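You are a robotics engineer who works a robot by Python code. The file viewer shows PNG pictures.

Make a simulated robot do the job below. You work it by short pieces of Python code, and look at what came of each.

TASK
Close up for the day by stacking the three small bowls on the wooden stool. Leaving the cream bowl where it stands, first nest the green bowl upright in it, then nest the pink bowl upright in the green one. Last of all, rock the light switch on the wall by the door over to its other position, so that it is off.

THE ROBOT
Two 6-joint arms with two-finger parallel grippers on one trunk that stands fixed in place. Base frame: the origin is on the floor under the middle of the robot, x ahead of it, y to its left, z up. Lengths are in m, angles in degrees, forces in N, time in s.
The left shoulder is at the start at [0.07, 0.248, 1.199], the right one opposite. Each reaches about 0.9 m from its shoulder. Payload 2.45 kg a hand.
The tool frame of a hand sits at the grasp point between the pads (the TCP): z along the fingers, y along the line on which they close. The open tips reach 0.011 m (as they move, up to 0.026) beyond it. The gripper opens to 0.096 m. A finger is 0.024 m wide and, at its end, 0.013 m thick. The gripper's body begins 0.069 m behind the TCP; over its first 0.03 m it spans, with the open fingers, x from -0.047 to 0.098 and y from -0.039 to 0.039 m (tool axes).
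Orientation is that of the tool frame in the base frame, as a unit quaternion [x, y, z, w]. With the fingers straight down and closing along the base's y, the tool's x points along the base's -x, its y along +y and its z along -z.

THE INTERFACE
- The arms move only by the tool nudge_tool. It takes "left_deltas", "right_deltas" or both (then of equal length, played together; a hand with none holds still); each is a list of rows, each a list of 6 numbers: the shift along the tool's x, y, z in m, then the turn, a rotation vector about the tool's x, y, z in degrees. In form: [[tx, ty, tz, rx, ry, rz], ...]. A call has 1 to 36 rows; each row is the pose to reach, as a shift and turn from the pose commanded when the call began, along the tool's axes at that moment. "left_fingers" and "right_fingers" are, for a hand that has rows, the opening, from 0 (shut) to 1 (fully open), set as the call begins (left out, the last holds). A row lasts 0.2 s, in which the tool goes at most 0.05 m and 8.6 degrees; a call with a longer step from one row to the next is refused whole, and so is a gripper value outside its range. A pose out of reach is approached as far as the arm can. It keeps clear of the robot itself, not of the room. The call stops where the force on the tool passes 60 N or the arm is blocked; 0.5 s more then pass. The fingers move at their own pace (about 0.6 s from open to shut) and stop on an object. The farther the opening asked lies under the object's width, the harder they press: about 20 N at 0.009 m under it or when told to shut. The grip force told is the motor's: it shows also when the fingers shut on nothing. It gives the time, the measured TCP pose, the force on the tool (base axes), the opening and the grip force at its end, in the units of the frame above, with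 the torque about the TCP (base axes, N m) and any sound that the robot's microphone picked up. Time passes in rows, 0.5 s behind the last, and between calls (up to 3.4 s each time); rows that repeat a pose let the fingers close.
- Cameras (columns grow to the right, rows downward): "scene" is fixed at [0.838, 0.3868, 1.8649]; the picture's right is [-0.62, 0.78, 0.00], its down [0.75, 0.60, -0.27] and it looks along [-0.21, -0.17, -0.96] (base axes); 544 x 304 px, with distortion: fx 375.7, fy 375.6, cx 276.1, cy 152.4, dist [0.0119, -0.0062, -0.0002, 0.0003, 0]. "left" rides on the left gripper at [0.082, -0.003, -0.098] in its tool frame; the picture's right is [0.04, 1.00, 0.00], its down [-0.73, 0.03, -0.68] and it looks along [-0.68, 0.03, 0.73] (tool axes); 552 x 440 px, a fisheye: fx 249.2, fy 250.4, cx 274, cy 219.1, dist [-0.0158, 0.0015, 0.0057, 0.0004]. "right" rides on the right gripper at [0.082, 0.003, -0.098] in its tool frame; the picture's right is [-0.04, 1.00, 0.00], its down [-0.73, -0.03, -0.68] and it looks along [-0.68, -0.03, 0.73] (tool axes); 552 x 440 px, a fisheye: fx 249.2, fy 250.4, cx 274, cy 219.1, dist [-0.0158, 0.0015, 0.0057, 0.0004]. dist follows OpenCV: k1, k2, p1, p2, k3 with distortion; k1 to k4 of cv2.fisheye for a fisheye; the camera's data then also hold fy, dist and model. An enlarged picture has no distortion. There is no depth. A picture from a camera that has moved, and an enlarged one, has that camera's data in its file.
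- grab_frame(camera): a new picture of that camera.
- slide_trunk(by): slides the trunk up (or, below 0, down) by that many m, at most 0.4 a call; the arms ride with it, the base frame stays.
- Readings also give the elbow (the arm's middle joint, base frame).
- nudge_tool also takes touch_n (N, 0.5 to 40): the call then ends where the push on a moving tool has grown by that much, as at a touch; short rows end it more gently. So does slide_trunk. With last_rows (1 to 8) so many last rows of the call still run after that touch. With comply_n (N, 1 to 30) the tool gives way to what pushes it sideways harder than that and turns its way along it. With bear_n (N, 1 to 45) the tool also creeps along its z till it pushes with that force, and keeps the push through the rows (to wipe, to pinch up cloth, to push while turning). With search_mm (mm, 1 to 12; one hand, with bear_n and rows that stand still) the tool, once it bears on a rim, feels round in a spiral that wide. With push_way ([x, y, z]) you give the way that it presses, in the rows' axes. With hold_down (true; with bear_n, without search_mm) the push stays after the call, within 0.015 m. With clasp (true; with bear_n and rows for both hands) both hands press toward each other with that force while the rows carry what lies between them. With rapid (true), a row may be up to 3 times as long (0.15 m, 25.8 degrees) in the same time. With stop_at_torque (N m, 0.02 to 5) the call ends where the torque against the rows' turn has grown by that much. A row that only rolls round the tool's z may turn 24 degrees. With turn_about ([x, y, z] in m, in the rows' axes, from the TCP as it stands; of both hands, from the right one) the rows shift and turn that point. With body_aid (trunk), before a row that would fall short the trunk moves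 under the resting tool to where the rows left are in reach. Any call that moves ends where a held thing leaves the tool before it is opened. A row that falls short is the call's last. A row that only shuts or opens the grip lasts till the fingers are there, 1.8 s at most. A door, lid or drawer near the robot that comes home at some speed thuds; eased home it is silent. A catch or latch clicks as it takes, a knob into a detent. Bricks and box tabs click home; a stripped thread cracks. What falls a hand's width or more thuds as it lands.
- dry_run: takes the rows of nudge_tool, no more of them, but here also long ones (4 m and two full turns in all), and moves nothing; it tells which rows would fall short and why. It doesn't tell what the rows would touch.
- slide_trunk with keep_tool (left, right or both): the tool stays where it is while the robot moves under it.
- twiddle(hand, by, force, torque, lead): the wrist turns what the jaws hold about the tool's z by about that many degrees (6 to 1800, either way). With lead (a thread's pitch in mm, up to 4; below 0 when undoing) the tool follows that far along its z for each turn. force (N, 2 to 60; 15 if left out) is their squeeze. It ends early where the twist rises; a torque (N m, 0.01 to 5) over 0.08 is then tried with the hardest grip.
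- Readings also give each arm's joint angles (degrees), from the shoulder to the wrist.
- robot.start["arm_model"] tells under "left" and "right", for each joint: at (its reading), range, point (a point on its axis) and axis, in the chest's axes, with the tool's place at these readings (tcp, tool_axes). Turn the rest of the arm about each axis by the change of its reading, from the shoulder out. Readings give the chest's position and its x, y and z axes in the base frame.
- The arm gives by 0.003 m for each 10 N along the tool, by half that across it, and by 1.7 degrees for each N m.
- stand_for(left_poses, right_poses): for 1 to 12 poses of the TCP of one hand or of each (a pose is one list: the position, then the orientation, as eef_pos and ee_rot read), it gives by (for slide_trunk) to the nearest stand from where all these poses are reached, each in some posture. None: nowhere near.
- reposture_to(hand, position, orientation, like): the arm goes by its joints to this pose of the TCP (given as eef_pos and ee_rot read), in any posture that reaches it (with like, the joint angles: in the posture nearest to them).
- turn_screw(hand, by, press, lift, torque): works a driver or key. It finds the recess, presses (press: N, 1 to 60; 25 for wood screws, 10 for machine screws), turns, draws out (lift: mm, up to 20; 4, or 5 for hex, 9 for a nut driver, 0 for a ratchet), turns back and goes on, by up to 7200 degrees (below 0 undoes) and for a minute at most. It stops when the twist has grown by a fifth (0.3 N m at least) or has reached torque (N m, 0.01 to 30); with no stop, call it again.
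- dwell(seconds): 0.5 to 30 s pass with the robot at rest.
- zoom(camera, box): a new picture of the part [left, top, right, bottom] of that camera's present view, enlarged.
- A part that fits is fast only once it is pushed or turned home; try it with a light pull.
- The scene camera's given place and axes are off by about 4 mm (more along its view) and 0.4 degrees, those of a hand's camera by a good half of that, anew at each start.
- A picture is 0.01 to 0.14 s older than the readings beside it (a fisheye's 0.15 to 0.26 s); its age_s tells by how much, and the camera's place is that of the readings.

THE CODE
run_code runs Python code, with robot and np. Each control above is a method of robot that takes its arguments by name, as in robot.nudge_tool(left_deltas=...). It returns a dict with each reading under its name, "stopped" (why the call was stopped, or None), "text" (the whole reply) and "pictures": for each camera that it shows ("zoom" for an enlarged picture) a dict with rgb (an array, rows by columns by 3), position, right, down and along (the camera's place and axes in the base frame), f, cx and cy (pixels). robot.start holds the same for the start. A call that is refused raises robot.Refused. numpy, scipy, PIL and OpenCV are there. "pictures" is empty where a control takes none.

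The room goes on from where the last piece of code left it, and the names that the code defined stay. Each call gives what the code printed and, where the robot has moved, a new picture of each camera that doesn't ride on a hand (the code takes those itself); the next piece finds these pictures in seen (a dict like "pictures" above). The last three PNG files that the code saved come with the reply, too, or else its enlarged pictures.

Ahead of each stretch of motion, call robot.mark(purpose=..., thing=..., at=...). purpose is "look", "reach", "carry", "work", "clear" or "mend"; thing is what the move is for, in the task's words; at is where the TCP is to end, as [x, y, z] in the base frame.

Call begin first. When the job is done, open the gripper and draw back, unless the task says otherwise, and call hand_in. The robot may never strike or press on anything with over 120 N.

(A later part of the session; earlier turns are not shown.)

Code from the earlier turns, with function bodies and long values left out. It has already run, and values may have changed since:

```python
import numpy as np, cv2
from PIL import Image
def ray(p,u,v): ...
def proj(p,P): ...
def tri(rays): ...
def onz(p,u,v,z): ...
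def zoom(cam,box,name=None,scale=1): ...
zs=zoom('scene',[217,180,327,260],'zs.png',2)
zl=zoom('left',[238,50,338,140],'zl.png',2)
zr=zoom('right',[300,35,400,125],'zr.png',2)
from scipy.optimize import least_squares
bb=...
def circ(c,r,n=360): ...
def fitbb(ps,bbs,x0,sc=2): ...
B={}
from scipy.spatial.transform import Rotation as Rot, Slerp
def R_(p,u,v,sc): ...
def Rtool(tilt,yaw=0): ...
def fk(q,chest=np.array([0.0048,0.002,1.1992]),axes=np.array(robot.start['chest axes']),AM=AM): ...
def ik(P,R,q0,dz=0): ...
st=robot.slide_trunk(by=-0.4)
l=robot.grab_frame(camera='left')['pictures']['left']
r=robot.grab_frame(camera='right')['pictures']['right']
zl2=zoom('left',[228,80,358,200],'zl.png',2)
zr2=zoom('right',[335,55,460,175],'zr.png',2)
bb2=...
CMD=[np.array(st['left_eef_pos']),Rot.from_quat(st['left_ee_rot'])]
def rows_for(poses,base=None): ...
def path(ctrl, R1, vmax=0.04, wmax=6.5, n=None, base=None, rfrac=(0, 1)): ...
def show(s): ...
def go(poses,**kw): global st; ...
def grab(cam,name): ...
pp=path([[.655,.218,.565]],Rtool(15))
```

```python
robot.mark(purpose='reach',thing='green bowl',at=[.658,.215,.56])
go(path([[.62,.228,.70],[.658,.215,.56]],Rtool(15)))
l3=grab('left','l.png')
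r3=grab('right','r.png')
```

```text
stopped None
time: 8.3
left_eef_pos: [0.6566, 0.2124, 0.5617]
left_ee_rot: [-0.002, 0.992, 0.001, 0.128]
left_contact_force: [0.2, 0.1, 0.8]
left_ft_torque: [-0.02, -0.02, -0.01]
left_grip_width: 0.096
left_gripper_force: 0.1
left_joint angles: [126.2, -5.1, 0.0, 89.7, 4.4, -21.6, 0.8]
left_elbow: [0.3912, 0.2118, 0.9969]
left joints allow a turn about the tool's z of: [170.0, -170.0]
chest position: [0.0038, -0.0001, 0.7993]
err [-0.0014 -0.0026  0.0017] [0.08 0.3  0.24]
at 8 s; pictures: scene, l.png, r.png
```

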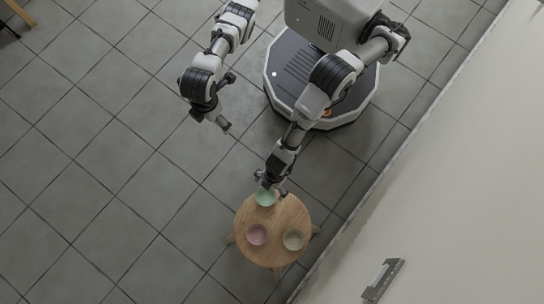

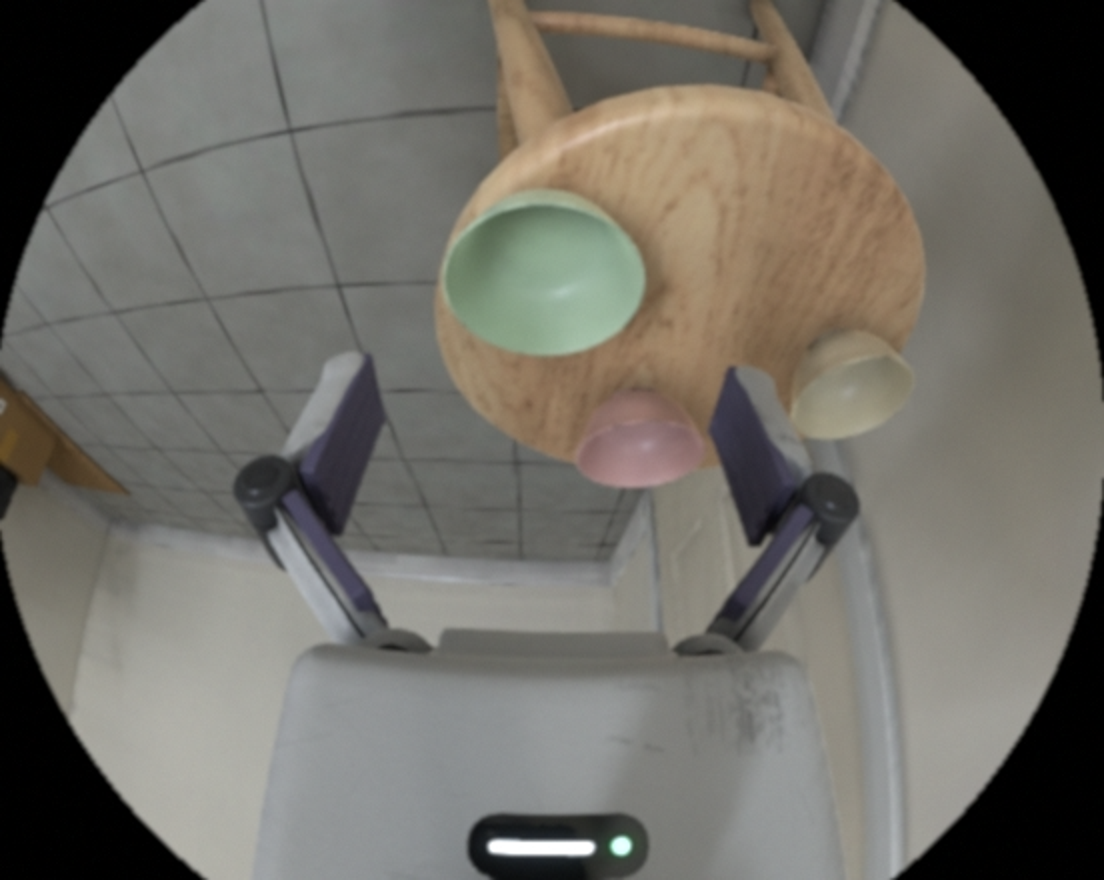

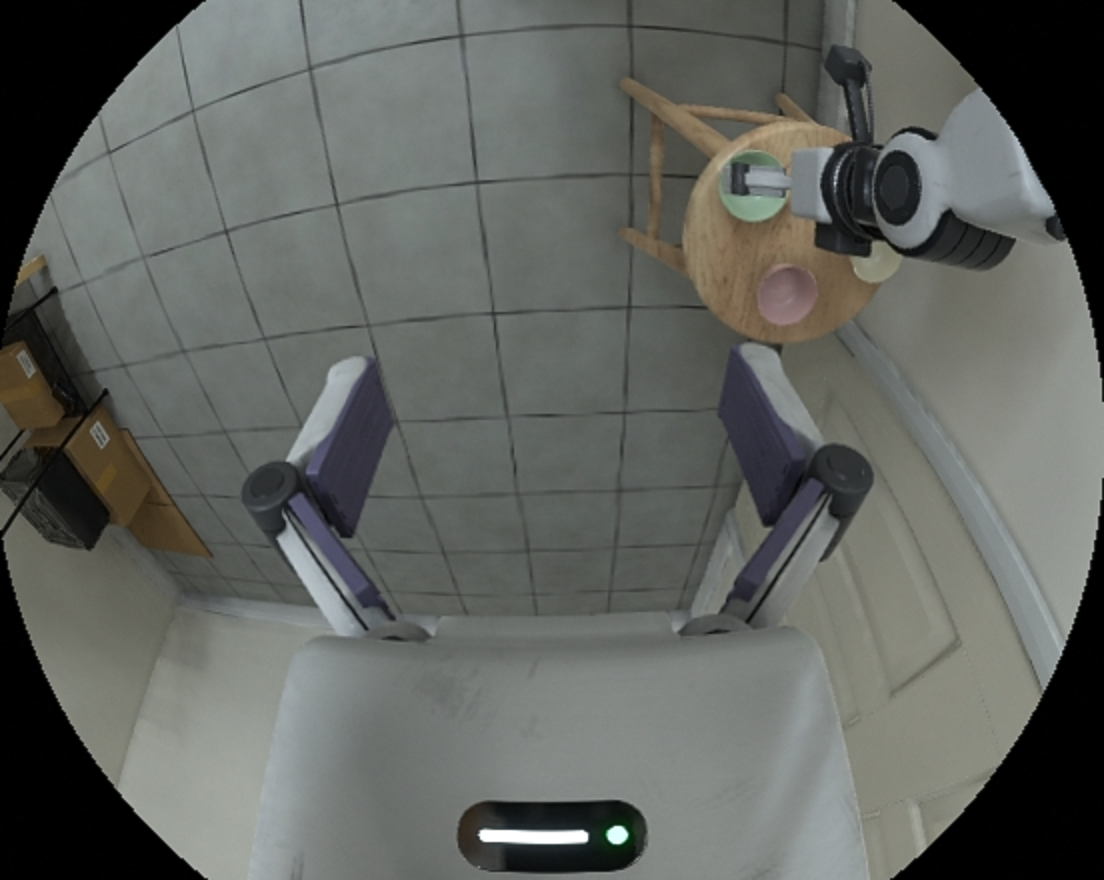

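```python
g3=zoom('left',[212,80,332,190],'zs.png',2)
p3=zoom('left',[280,180,362,255],'zl.png',2)
c3=zoom('left',[385,155,465,230],'zr.png',2)
```

```text
at 8 s; pictures: zs.png, zl.png, zr.png
```

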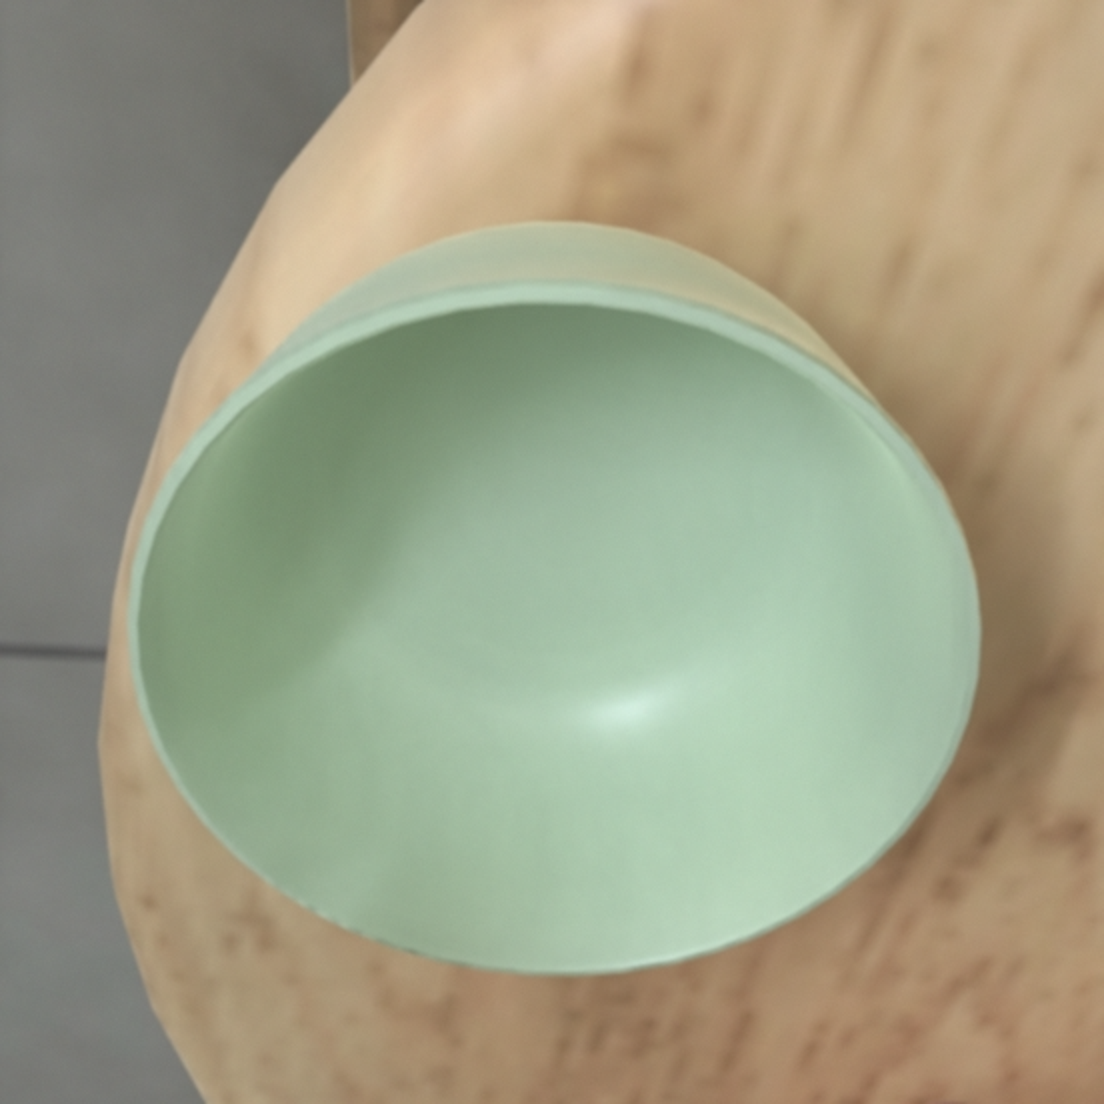

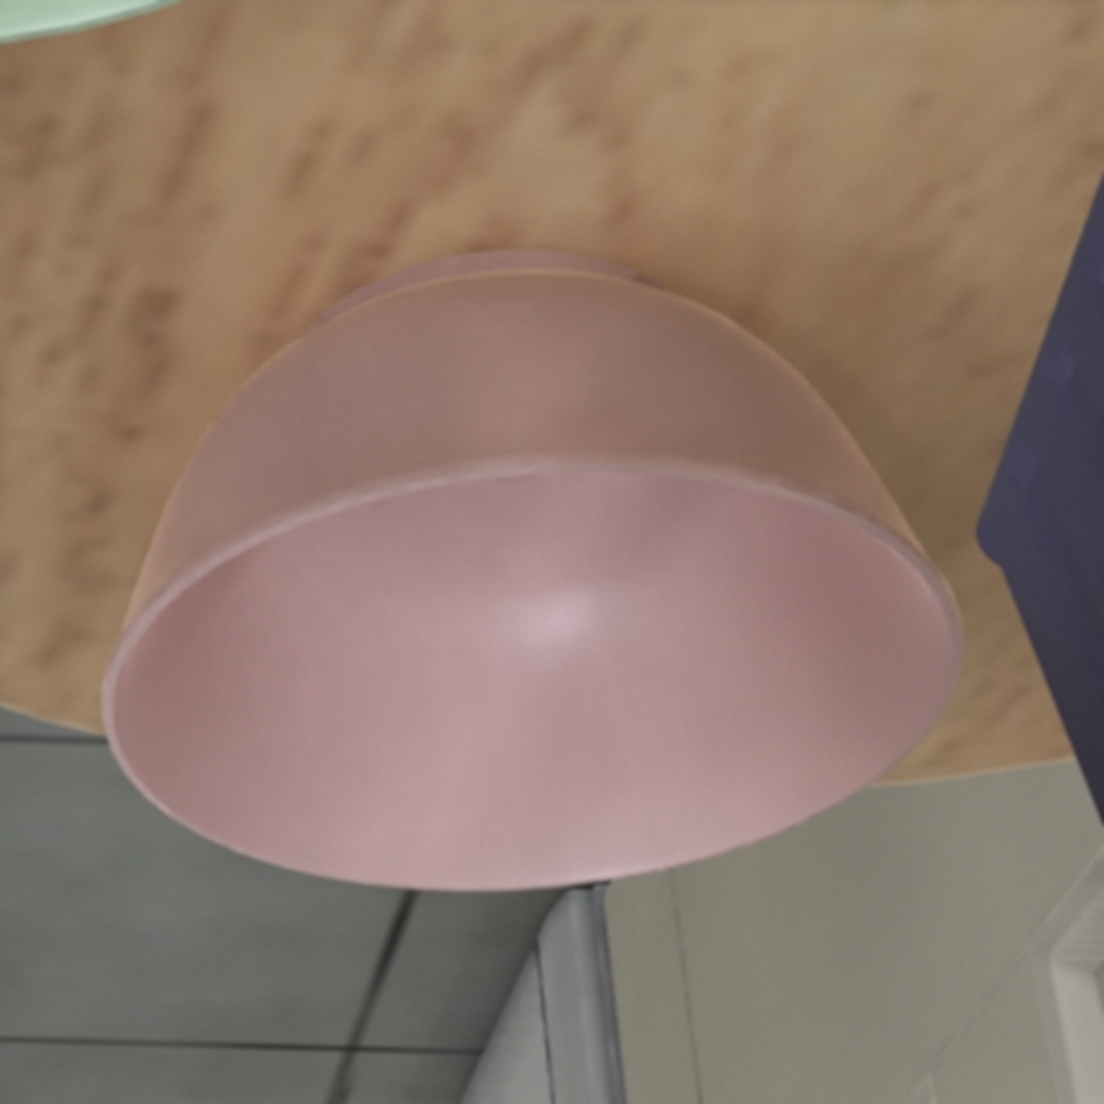

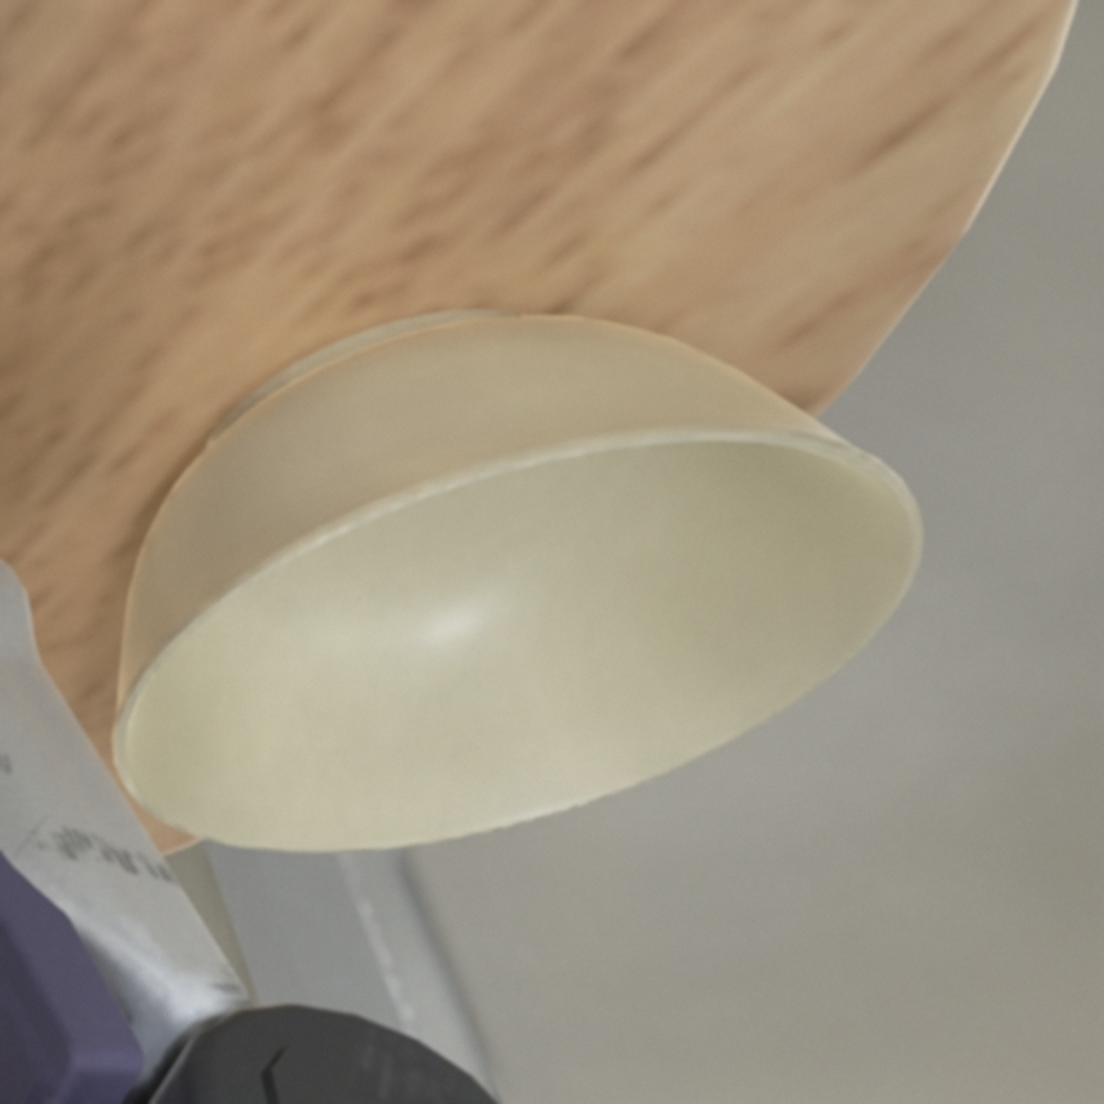

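```python
OBS=[]
for k in bb:
    for p_,b_,cam in zip([zs,zl,zr,zl2,zr2],bb[k]+bb2[k],'slrlr'): OBS.append((k,p_,b_,cam))
OBS+=[('green',g3,(129,281,981,976),'l'),('pink',p3,(102,453,964,892),'l'),('cream',c3,(114,427,923,852),'l')]
def corr(p,x):
    q=dict(p);M=np.stack([p['right'],p['down'],p['along']],1)
    q['position']=p['position']+M@x[:3];M2=M@Rot.from_rotvec(x[3:]).as_matrix()
    q['right'],q['down'],q['along']=M2.T;return q
names=['green','pink','cream']
def bres(x):
    o=[];cal=dict(zip('slr',x[10:].reshape(3,6)))
    for k,p,b,cam in OBS:
        i=names.index(k);c=x[3*i:3*i+3]
        q=(proj(corr(p,cal[cam]),circ(c,x[9]))+.5)*2-.5
        m=np.array([q[:,0].min(),q[:,1].min(),q[:,0].max(),q[:,1].max()])
        d=(c-p['position'])@p['along'];sig=np.hypot(1.5,2*p['f']*0.0005/d)
        o+=list((m-b)/sig)
    for cam,s in zip('slr',(1,.6,.6)):
        o+=list(cal[cam][:3]/(.003*s))+list(cal[cam][3:]/np.radians(.3*s))
    return np.array(o)
s=least_squares(bres,np.r_[B['green'][:3],B['pink'][:3],B['cream'][:3],.04,np.zeros(18)],x_scale=.001)
print(s.x[:9].reshape(3,3).round(4),s.x[9]);CAL=dict(zip('slr',s.x[10:].reshape(3,6)))
for k,v in CAL.items(): print(k,v[:3].round(4),np.degrees(v[3:]).round(2))
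print(s.fun[:-18].reshape(-1,4).round(1))
BC=dict(zip(names,s.x[:9].reshape(3,3)));RR=s.x[9]
for k,p,b,_ in OBS[-3:]: print(k,fitbb([p,zl2],[b,bb2[k][0]],B[k]))
# profile: for each depth, largest radius within the silhouette
pc=corr(p3,CAL['l']);c=BC['pink']
sil=[(128,608),(160,525),(205,435),(250,378),(310,330),(400,287),(530,269),(660,290),(740,327),(810,388),(870,470),(925,555)]
for dz in np.arange(0,.05,.003):
    rs=[]
    for uv in sil:
        o,d=R_(pc,*uv,2);X=o+d*(c[2]-dz-o[2])/d[2];rs.append(np.hypot(*(X-c)[:2]))
    fs=[]
    for uv in [(335,305),(400,272),(510,249),(600,261),(645,280)]:
        o,d=R_(pc,*uv,2);X=o+d*(c[2]-dz-o[2])/d[2];fs.append(np.hypot(*(X-c)[:2]))
    print(round(dz,3),round(min(rs),4),np.round(fs,4))
fz=zoom('left',[140,160,410,290],'zs.png',2)
```

```text
[[0.6771 0.211  0.4861]
 [0.8033 0.274  0.4853]
 [0.7363 0.3876 0.4847]] 0.039444883985984364
s [ 0.0002 -0.0021  0.0007] [ 0.53  0.03 -0.05]
l [ 0.0009 -0.0015 -0.0018] [-0.12 -0.3  -0.52]
r [-0.0003  0.0024 -0.0015] [ 0.05 -0.21 -0.2 ]
[[-0.1  0.3 -0.1 -0.9]
 [-0.1  0.  -0.6 -0.6]
 [ 0.4  0.   0.1 -0.1]
 [ 0.5  0.8  0.5  0.6]
 [-0.1  0.3  0.3  0.4]
 [ 0.3  0.4  0.1 -0.1]
 [-0.3 -0.1 -0.7 -1.3]
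 [-0.  -0.6 -0.6 -0.4]
 [ 0.3  0.2  0.8  1.2]
 [-0.4  1.   0.6  0.5]
 [-0.1  0.2 -0.1 -0.1]
 [-0.4  0.7 -1.1 -0.5]
 [-0.6  0.3 -0.7 -0.4]
 [ 0.8  0.1  1.1  1.4]
 [-0.4 -0.5  1.2 -0.1]
 [-0.5 -0.4  0.1 -0.5]
 [-0.3  0.3  0.2 -0.9]
 [-0.4 -0.4  0.2 -0.5]]
green (array([0.67722288, 0.212082  , 0.48858046, 0.03877262]), array([  1.64016248,  -0.51586439,   4.07695031,  -1.44646682,
        -7.27530863,   4.72265744, -10.15519465,   1.28159177]))
pink (array([0.80347934, 0.27442313, 0.4868115 , 0.0391376 ]), array([ 0.99933499,  1.72063761,  2.95140929, -3.53699433, -7.13102128,
        1.5887599 , -6.89412791,  3.33757388]))
cream (array([0.73857477, 0.3887505 , 0.48628951, 0.03939096]), array([ 2.49049472, -1.41387183,  1.31702944, -1.9301915 , -4.82242632,
        3.84683917, -4.94766706,  6.62852437]))
0.0 0.0395 [0.0639 0.0664 0.0675 0.0653 0.0629]
0.003 0.0382 [0.0601 0.0626 0.0636 0.0615 0.0591]
0.006 0.0373 [0.0562 0.0587 0.0598 0.0576 0.0552]
0.009 0.0367 [0.0524 0.0548 0.0559 0.0538 0.0514]
0.012 0.0352 [0.0487 0.051  0.052  0.05   0.0476]
0.015 0.0342 [0.0449 0.0471 0.0482 0.0461 0.0439]
0.018 0.0335 [0.0412 0.0433 0.0443 0.0424 0.0402]
0.021 0.0319 [0.0375 0.0395 0.0404 0.0386 0.0365]
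0.024 0.0304 [0.0339 0.0357 0.0366 0.0349 0.033 ]
0.027 0.0284 [0.0304 0.0319 0.0327 0.0312 0.0295]
0.03 0.0256 [0.0271 0.0282 0.0289 0.0276 0.0263]
0.033 0.022 [0.0239 0.0245 0.025  0.0241 0.0232]
0.036 0.0182 [0.0209 0.0209 0.0212 0.0207 0.0204]
0.039 0.0144 [0.0184 0.0174 0.0174 0.0176 0.0182]
0.042 0.0108 [0.0165 0.0141 0.0136 0.0149 0.0165]
0.045 0.0074 [0.0153 0.0112 0.0098 0.0128 0.0158]
0.048 0.005 [0.0152 0.009  0.0062 0.0117 0.016 ]
at 8 s; pictures: zs.png
```

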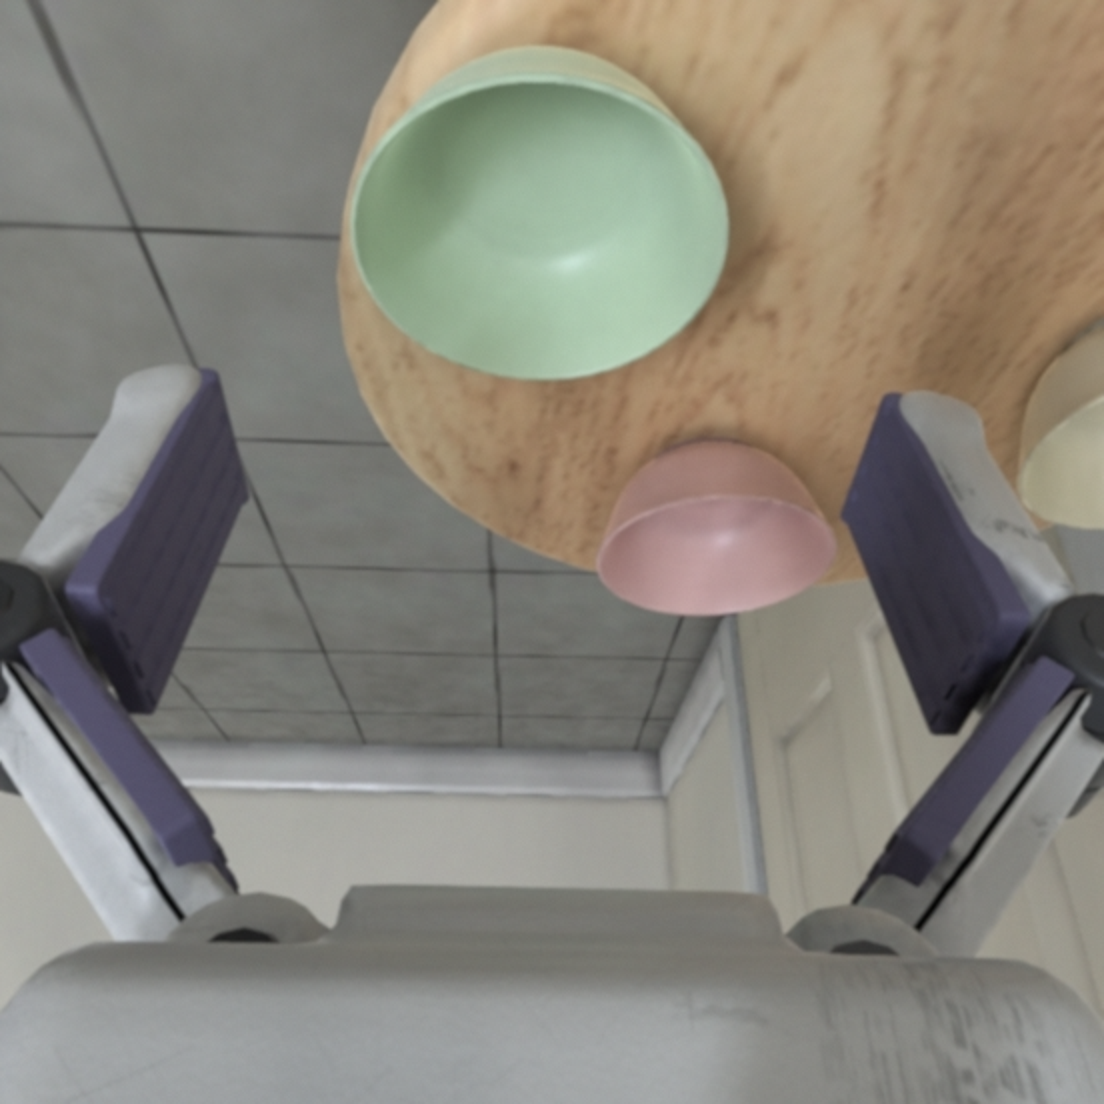

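```python
def pads(p,s,L,Rr,w,cal=True):
    Rl=Rot.from_quat(s['left_ee_rot']);Pl=np.array(s['left_eef_pos'])
    pc=corr(p,CAL['l']) if cal else p
    for a_,b_ in zip(L,Rr):
        o,d1=R_(pc,*a_,2);_,d2=R_(pc,*b_,2)
        o=Rl.inv().apply(o-Pl);d1=Rl.inv().apply(d1);d2=Rl.inv().apply(d2)
        t=np.linalg.lstsq(np.stack([-d1,d2],1),[0,w,0],rcond=None)[0]
        print((o+t[0]*d1).round(4),(o+t[1]*d2).round(4))
for cal in (False,True):
    pads(fz,st,[(218,371),(249,496),(100,590),(155,710)],[(883,395),(842,517),(993,615),(930,731)],.096,cal);print()
```

```text
[ 0.0105 -0.0468  0.0102] [0.0102 0.0492 0.01  ]
[-0.0127 -0.0467  0.0098] [-0.0132  0.0493  0.0094]
[ 0.0113 -0.0472 -0.0333] [ 0.0111  0.0488 -0.0334]
[-0.0101 -0.047  -0.0333] [-0.0104  0.049  -0.0337]

[ 0.0123 -0.0469  0.0095] [0.0127 0.0491 0.0098]
[-0.0109 -0.0467  0.009 ] [-0.0107  0.0493  0.0092]
[ 0.0132 -0.0469 -0.0341] [ 0.0137  0.0491 -0.0336]
[-0.0081 -0.0466 -0.0342] [-0.0079  0.0494 -0.0338]
at 8 s; pictures: none, as the robot has not moved
```

```python
def rebase(): CMD[:]=[np.array(st['left_eef_pos']),Rot.from_quat(st['left_ee_rot'])]
rebase()
G=[.675,.2103,.497]
robot.mark(purpose='reach',thing='green bowl',at=G)
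go(path([G],Rtool(15),vmax=.02),left_fingers=.92)
f4=zoom('left',[170,110,380,280],'zs.png',2)
r4=zoom('right',[345,62,410,122],'zr.png',1.5)
```

```text
stopped None
time: 10.0
left_eef_pos: [0.6746, 0.2105, 0.496]
left_ee_rot: [0.003, 0.991, -0.001, 0.131]
left_contact_force: [0.0, -0.3, -1.0]
left_ft_torque: [0.01, 0.0, 0.0]
left_grip_width: 0.0881
left_gripper_force: 0.1
left_joint angles: [116.6, -4.8, 0.0, 82.5, 3.2, -18.8, 1.4]
left_elbow: [0.4184, 0.2179, 0.9411]
left joints allow a turn about the tool's z of: [170.0, -170.0]
chest position: [0.0038, -0.0001, 0.7993]
err [-0.0004  0.0002 -0.001 ] [-0.07 -0.06 -0.36]
at 10 s; pictures: scene, zs.png, zr.png
```

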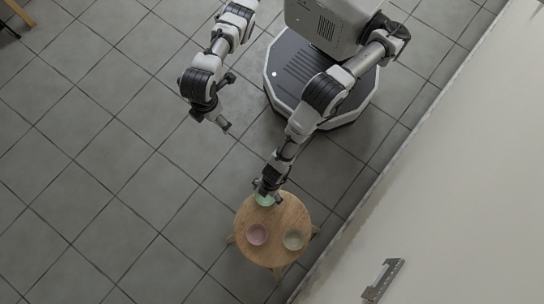

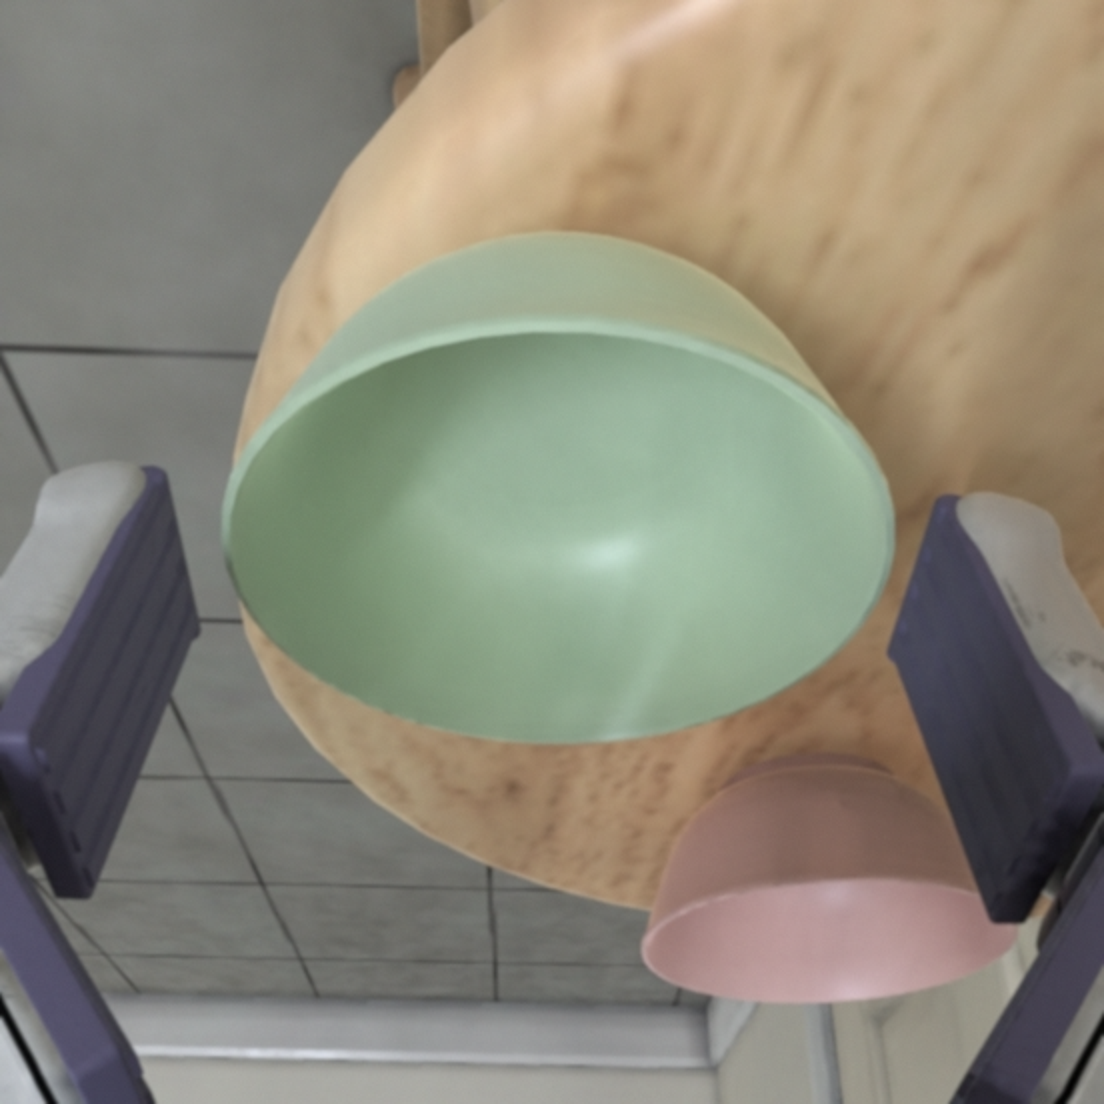

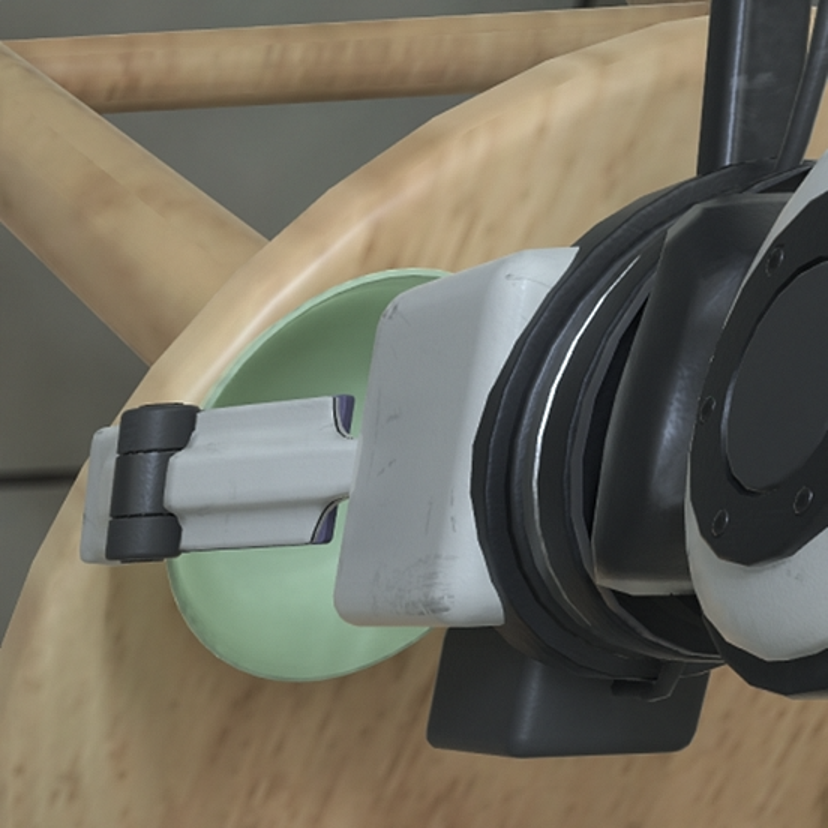

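```python
def fitR(p,b,x0,rad):
    def res(x):
        q=(proj(p,circ(x,rad))+.5)*2-.5
        m=[q[:,0].min(),q[:,1].min(),q[:,0].max(),q[:,1].max()]
        return [a-c for a,c in zip(m,b) if c is not None]
    s=least_squares(res,x0);return s.x,s.fun
def totool(X,s): return Rot.from_quat(s['left_ee_rot']).inv().apply(X-np.array(s['left_eef_pos']))
pads(f4,st,[(165,470),(201,631)],[(937,497),(887,655)],.0881)
for rad in (.039,RR,.04):
    x,r_=fitR(corr(f4,CAL['l']),(222,314,895,744),BC['green'],rad);print(rad,x.round(4),np.round(r_,1),totool(x,st).round(4))
print(fitbb([corr(f4,CAL['l']),corr(g3,CAL['l'])],[(222,314,895,744),(129,281,981,976)],B['green']))
```

```text
[ 0.0117 -0.0429  0.0115] [0.0123 0.0452 0.0119]
[-0.0121 -0.0427  0.0116] [-0.0118  0.0454  0.0119]
0.039 [0.6766 0.2126 0.4874] [-1.   1.3  1.  -2.1] [0.0004 0.0021 0.0088]
0.039444883985984364 [0.6778 0.2126 0.4864] [-1.   1.3  1.  -2.1] [-0.0006  0.0021  0.0101]
0.04 [0.6793 0.2126 0.4852] [-1.   1.3  1.  -2.1] [-0.0018  0.0022  0.0116]
(array([0.67570302, 0.21169056, 0.48804538, 0.03883193]), array([-10.07433038,  -0.28631647,  -5.35542494,  -1.70851462,
         6.13403034,   2.39077741,   6.2907835 ,  -1.77914342]))
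at 10 s; pictures: none, as the robot has not moved
```

```python
robot.mark(purpose='reach',thing='green bowl',at=G)
go([tuple(CMD)],left_fingers=.755)
f5=zoom('left',[170,110,380,280],'zs.png',2)
```

```text
stopped None
time: 10.8
left_eef_pos: [0.6745, 0.2102, 0.496]
left_ee_rot: [0.003, 0.991, 0.001, 0.134]
left_contact_force: [0.4, -0.4, -0.3]
left_mean force: [-0.32, 0.03, -0.14]
left_ft_torque: [-0.03, 0.0, -0.01]
left_grip_width: 0.0774
left_gripper_force: 9.5
left_joint angles: [116.7, -5.0, 0.0, 82.9, 2.5, -18.2, 2.1]
left_elbow: [0.416, 0.2175, 0.9408]
left joints allow a turn about the tool's z of: [170.0, -170.0]
chest position: [0.0038, -0.0001, 0.7993]
err [-0.0005 -0.0001 -0.001 ] [ 0.16 -0.4  -0.33]
at 11 s; pictures: scene, zs.png
```

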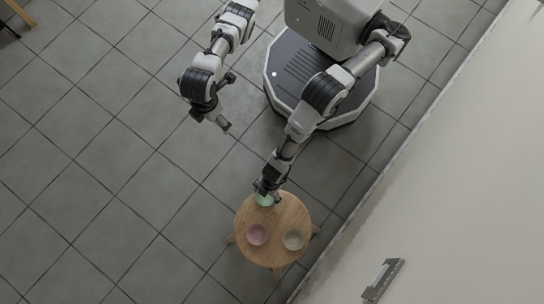

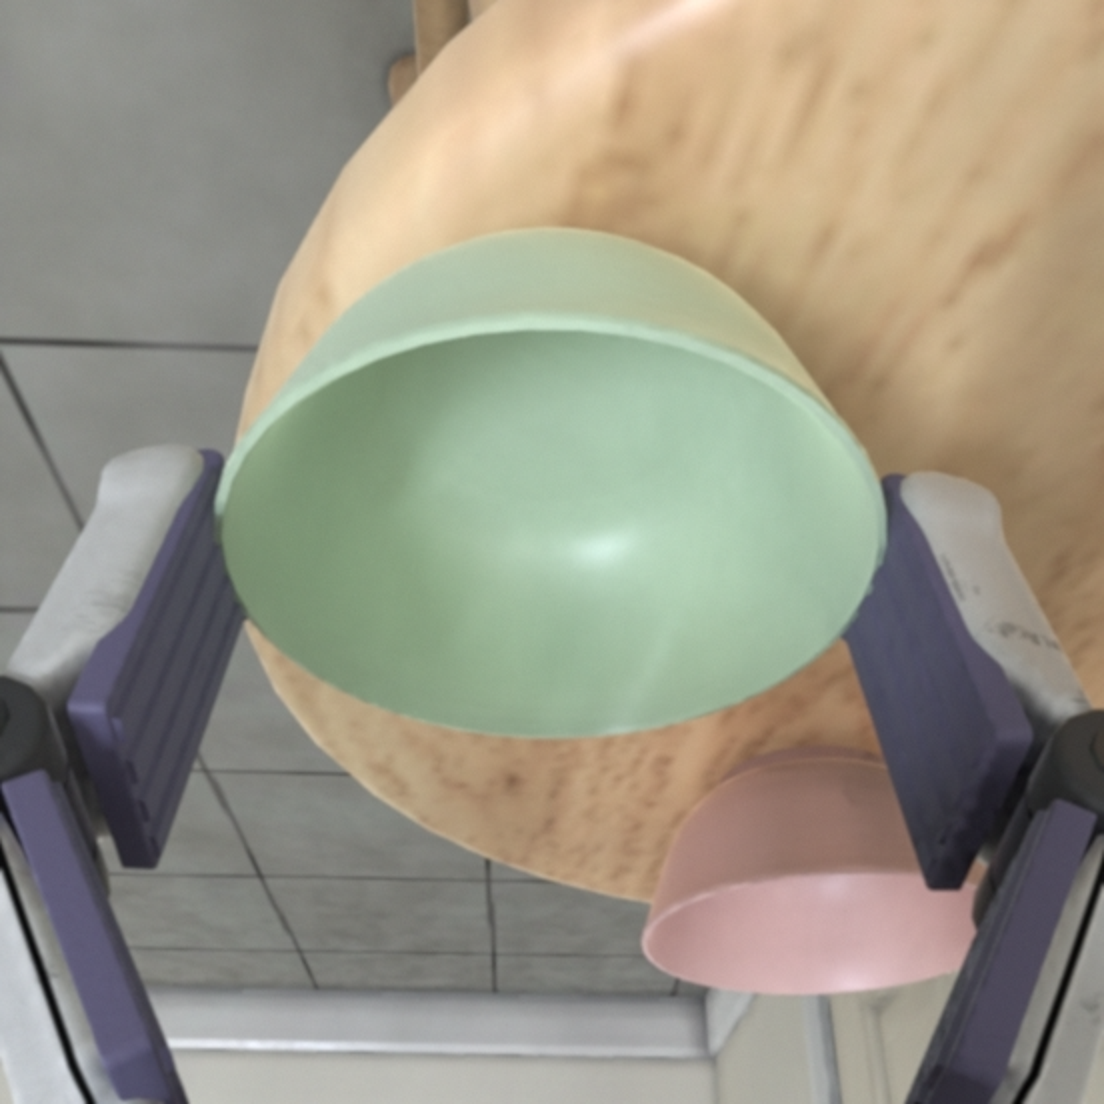

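```python
A=[.7338,.3872,.55]
robot.mark(purpose='carry',thing='green bowl',at=A)
pp=path([[.675,.2103,.585],[.705,.30,.575],A],Rtool(15),vmax=.028)
print(np.array([p for p,_ in pp]).round(3))
go(pp)
f6=zoom('left',[170,70,380,270],'zs.png',2)
r6=zoom('right',[415,90,475,150],'zr.png',2)
s6=zoom('scene',[262,215,332,270],'zl.png',2)
```

```text
[[0.675 0.211 0.506]
 [0.676 0.214 0.523]
 [0.68  0.225 0.545]
 [0.686 0.245 0.56 ]
 [0.694 0.268 0.566]
 [0.702 0.292 0.567]
 [0.71  0.316 0.566]
 [0.718 0.339 0.562]
 [0.726 0.363 0.557]
 [0.731 0.379 0.552]
 [0.734 0.387 0.55 ]]
stopped None
time: 13.5
left_eef_pos: [0.7351, 0.3896, 0.5486]
left_ee_rot: [0.004, 0.991, 0.0, 0.132]
left_contact_force: [-0.3, 0.3, -0.6]
left_ft_torque: [-0.02, 0.0, 0.02]
left_grip_width: 0.0774
left_gripper_force: 9.6
left_joint angles: [113.7, 14.6, 0.0, 60.6, -3.4, -37.4, -12.1]
left_elbow: [0.4167, 0.3417, 0.9186]
left joints allow a turn about the tool's z of: [160.0, -180.0]
chest position: [0.0039, 0.0005, 0.7993]
err [ 0.0013  0.0024 -0.0014] [ 0.06 -0.17 -0.45]
at 14 s; pictures: scene, zs.png, zr.png, zl.png
```

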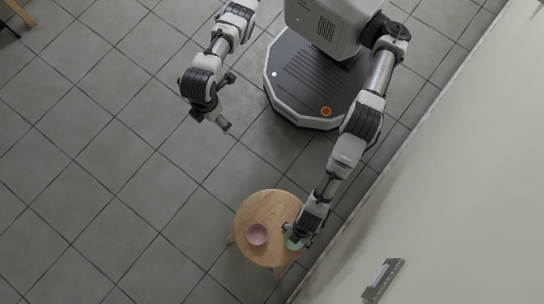

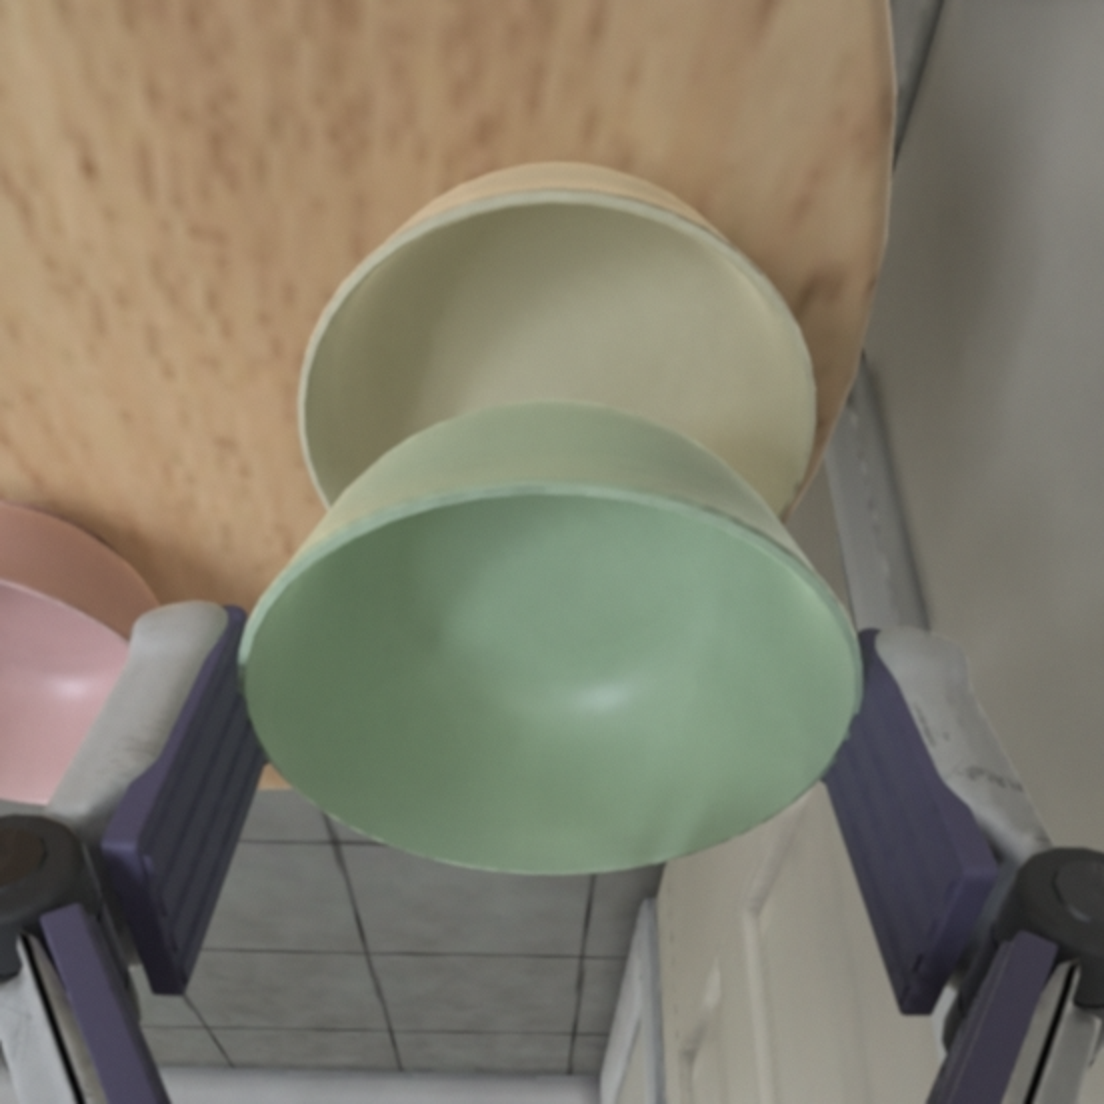

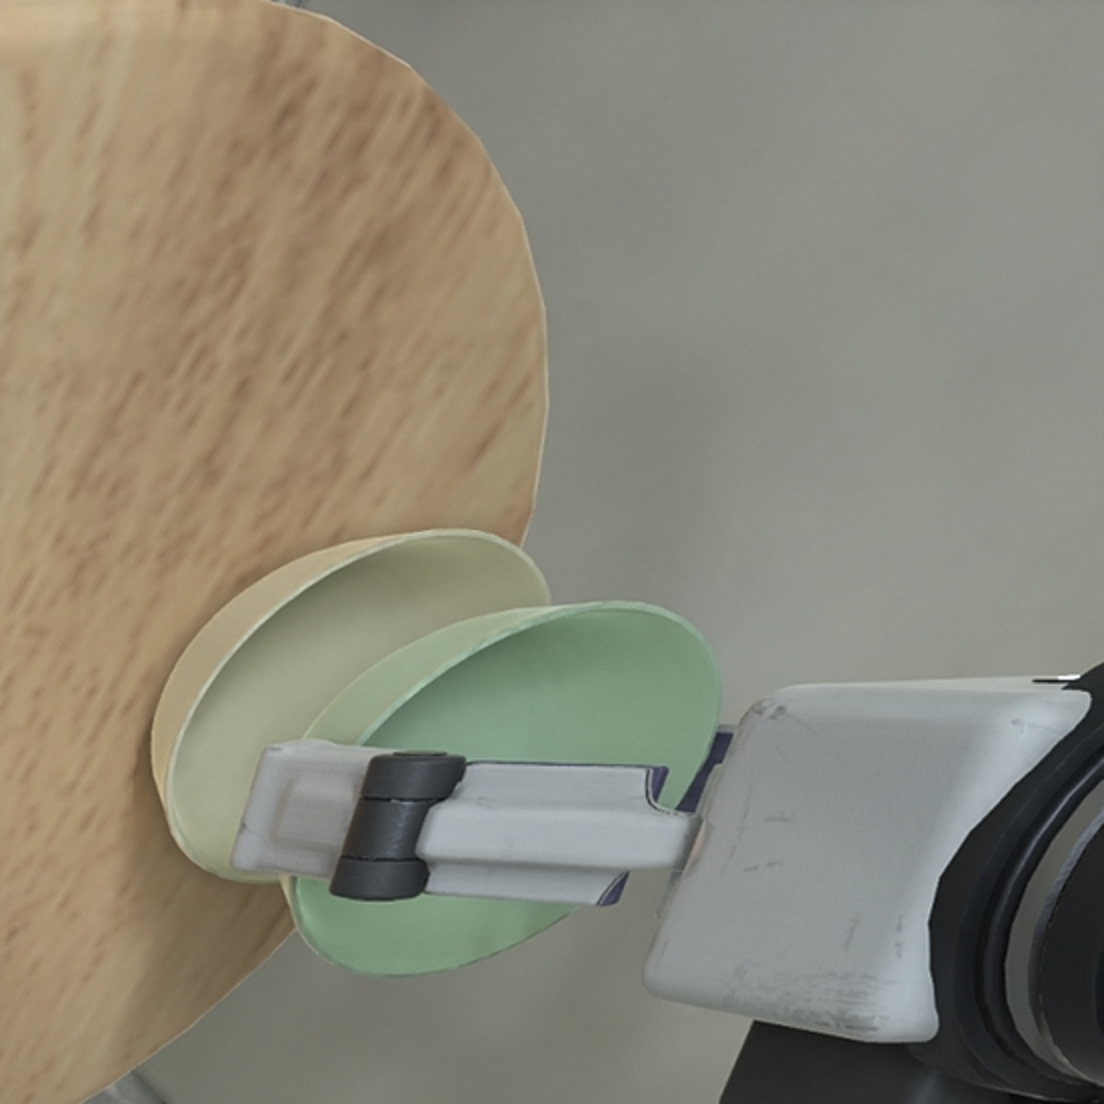

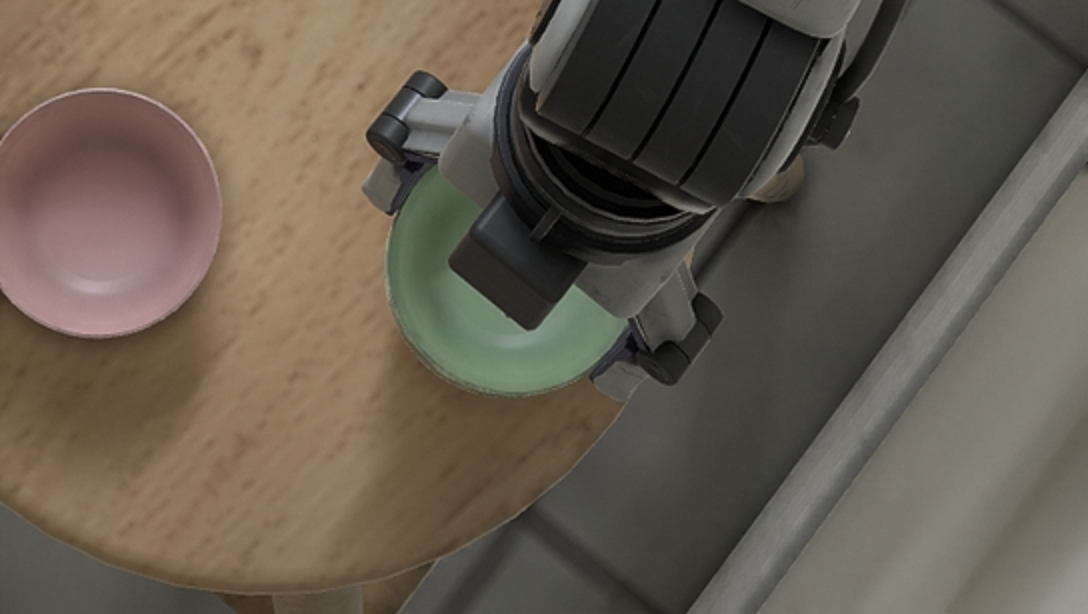

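```python
fc=corr(f6,CAL['l'])
for rad in (.039,RR):
    xc,r1=fitR(fc,(298,190,817,None),BC['cream'],rad);xg,r2=fitR(fc,(239,480,862,875),BC['cream']+[0,0,.05],rad)
    print(xc.round(4),xg.round(4),np.round(r2,1),(xc-xg).round(4),totool(xg,st).round(4))
rc=corr(r6,CAL['r'])
print(fitbb([fc,rc],[(298,190,817,None),(165,528,551,883)],B['cream']))
print(fitbb([fc,rc],[(239,480,862,875),(None,601,722,977)],np.r_[xg,.039]))
```

```text
[0.7365 0.3903 0.4867] [0.7378 0.3903 0.5379] [-0.4  0.5  0.4 -0.8] [-0.0013  0.0001 -0.0511] [0.0002 0.0007 0.011 ]
[0.7377 0.3904 0.4852] [0.739  0.3903 0.5369] [-0.4  0.5  0.4 -0.8] [-0.0013  0.0001 -0.0517] [-0.0007  0.0007  0.0123]
(array([0.73693812, 0.39004407, 0.48386706, 0.03910074]), array([ 0.64038817, -9.14536056, -4.33116041,  4.66027271, 11.95905558,
        2.5598718 ,  6.31032446]))
(array([0.73626627, 0.38995686, 0.53841881, 0.03842651]), array([-1.551193  , -3.5800525 , -2.99451363, -4.38015084, 11.22724969,
        8.6005059 ,  1.45207174]))
at 14 s; pictures: none, as the robot has not moved
```

```python
rebase();P0,R0=CMD
ds=[.004,.009,.014,.019,.024,.029,.033,.036,.0385,.0405,.042,.0432,.0444,.0456,.0468,.048]
pp=[(P0+np.array([-.001*min(1,d/.02),0,-d]),R0) for d in ds]
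robot.mark(purpose='carry',thing='green bowl',at=[.734,.3896,.503])
go(pp,touch_n=2.5)
f7=zoom('left',[170,90,380,270],'zs.png',2)
r7=zoom('right',[415,90,475,150],'zr.png',1.5)
```

```text
stopped stopped in row 16 (left hand): the force on the tool changed by as much as was asked; the commanded pose now lies on the row's line, as far along as the tool got
time: 17.3
left_eef_pos: [0.7348, 0.3874, 0.504]
left_ee_rot: [0.004, 0.991, 0.0, 0.132]
left_contact_force: [0.5, -0.1, 1.5]
left_ft_torque: [0.06, -0.05, 0.01]
left_grip_width: 0.0774
left_gripper_force: 10.0
left_joint angles: [108.7, 14.2, 0.0, 58.9, -1.6, -34.1, -13.3]
left_elbow: [0.4291, 0.3393, 0.8861]
left joints allow a turn about the tool's z of: [160.0, -180.0]
chest position: [0.0038, 0.0004, 0.7993]
stopped in row 16 (left hand): the force on the tool changed by as much as was asked; the commanded pose now lies on the row's line, as far along as the tool got
err [ 0.0007 -0.0022  0.0034] [0. 0. 0.]
at 17 s; pictures: scene, zs.png, zr.png
```

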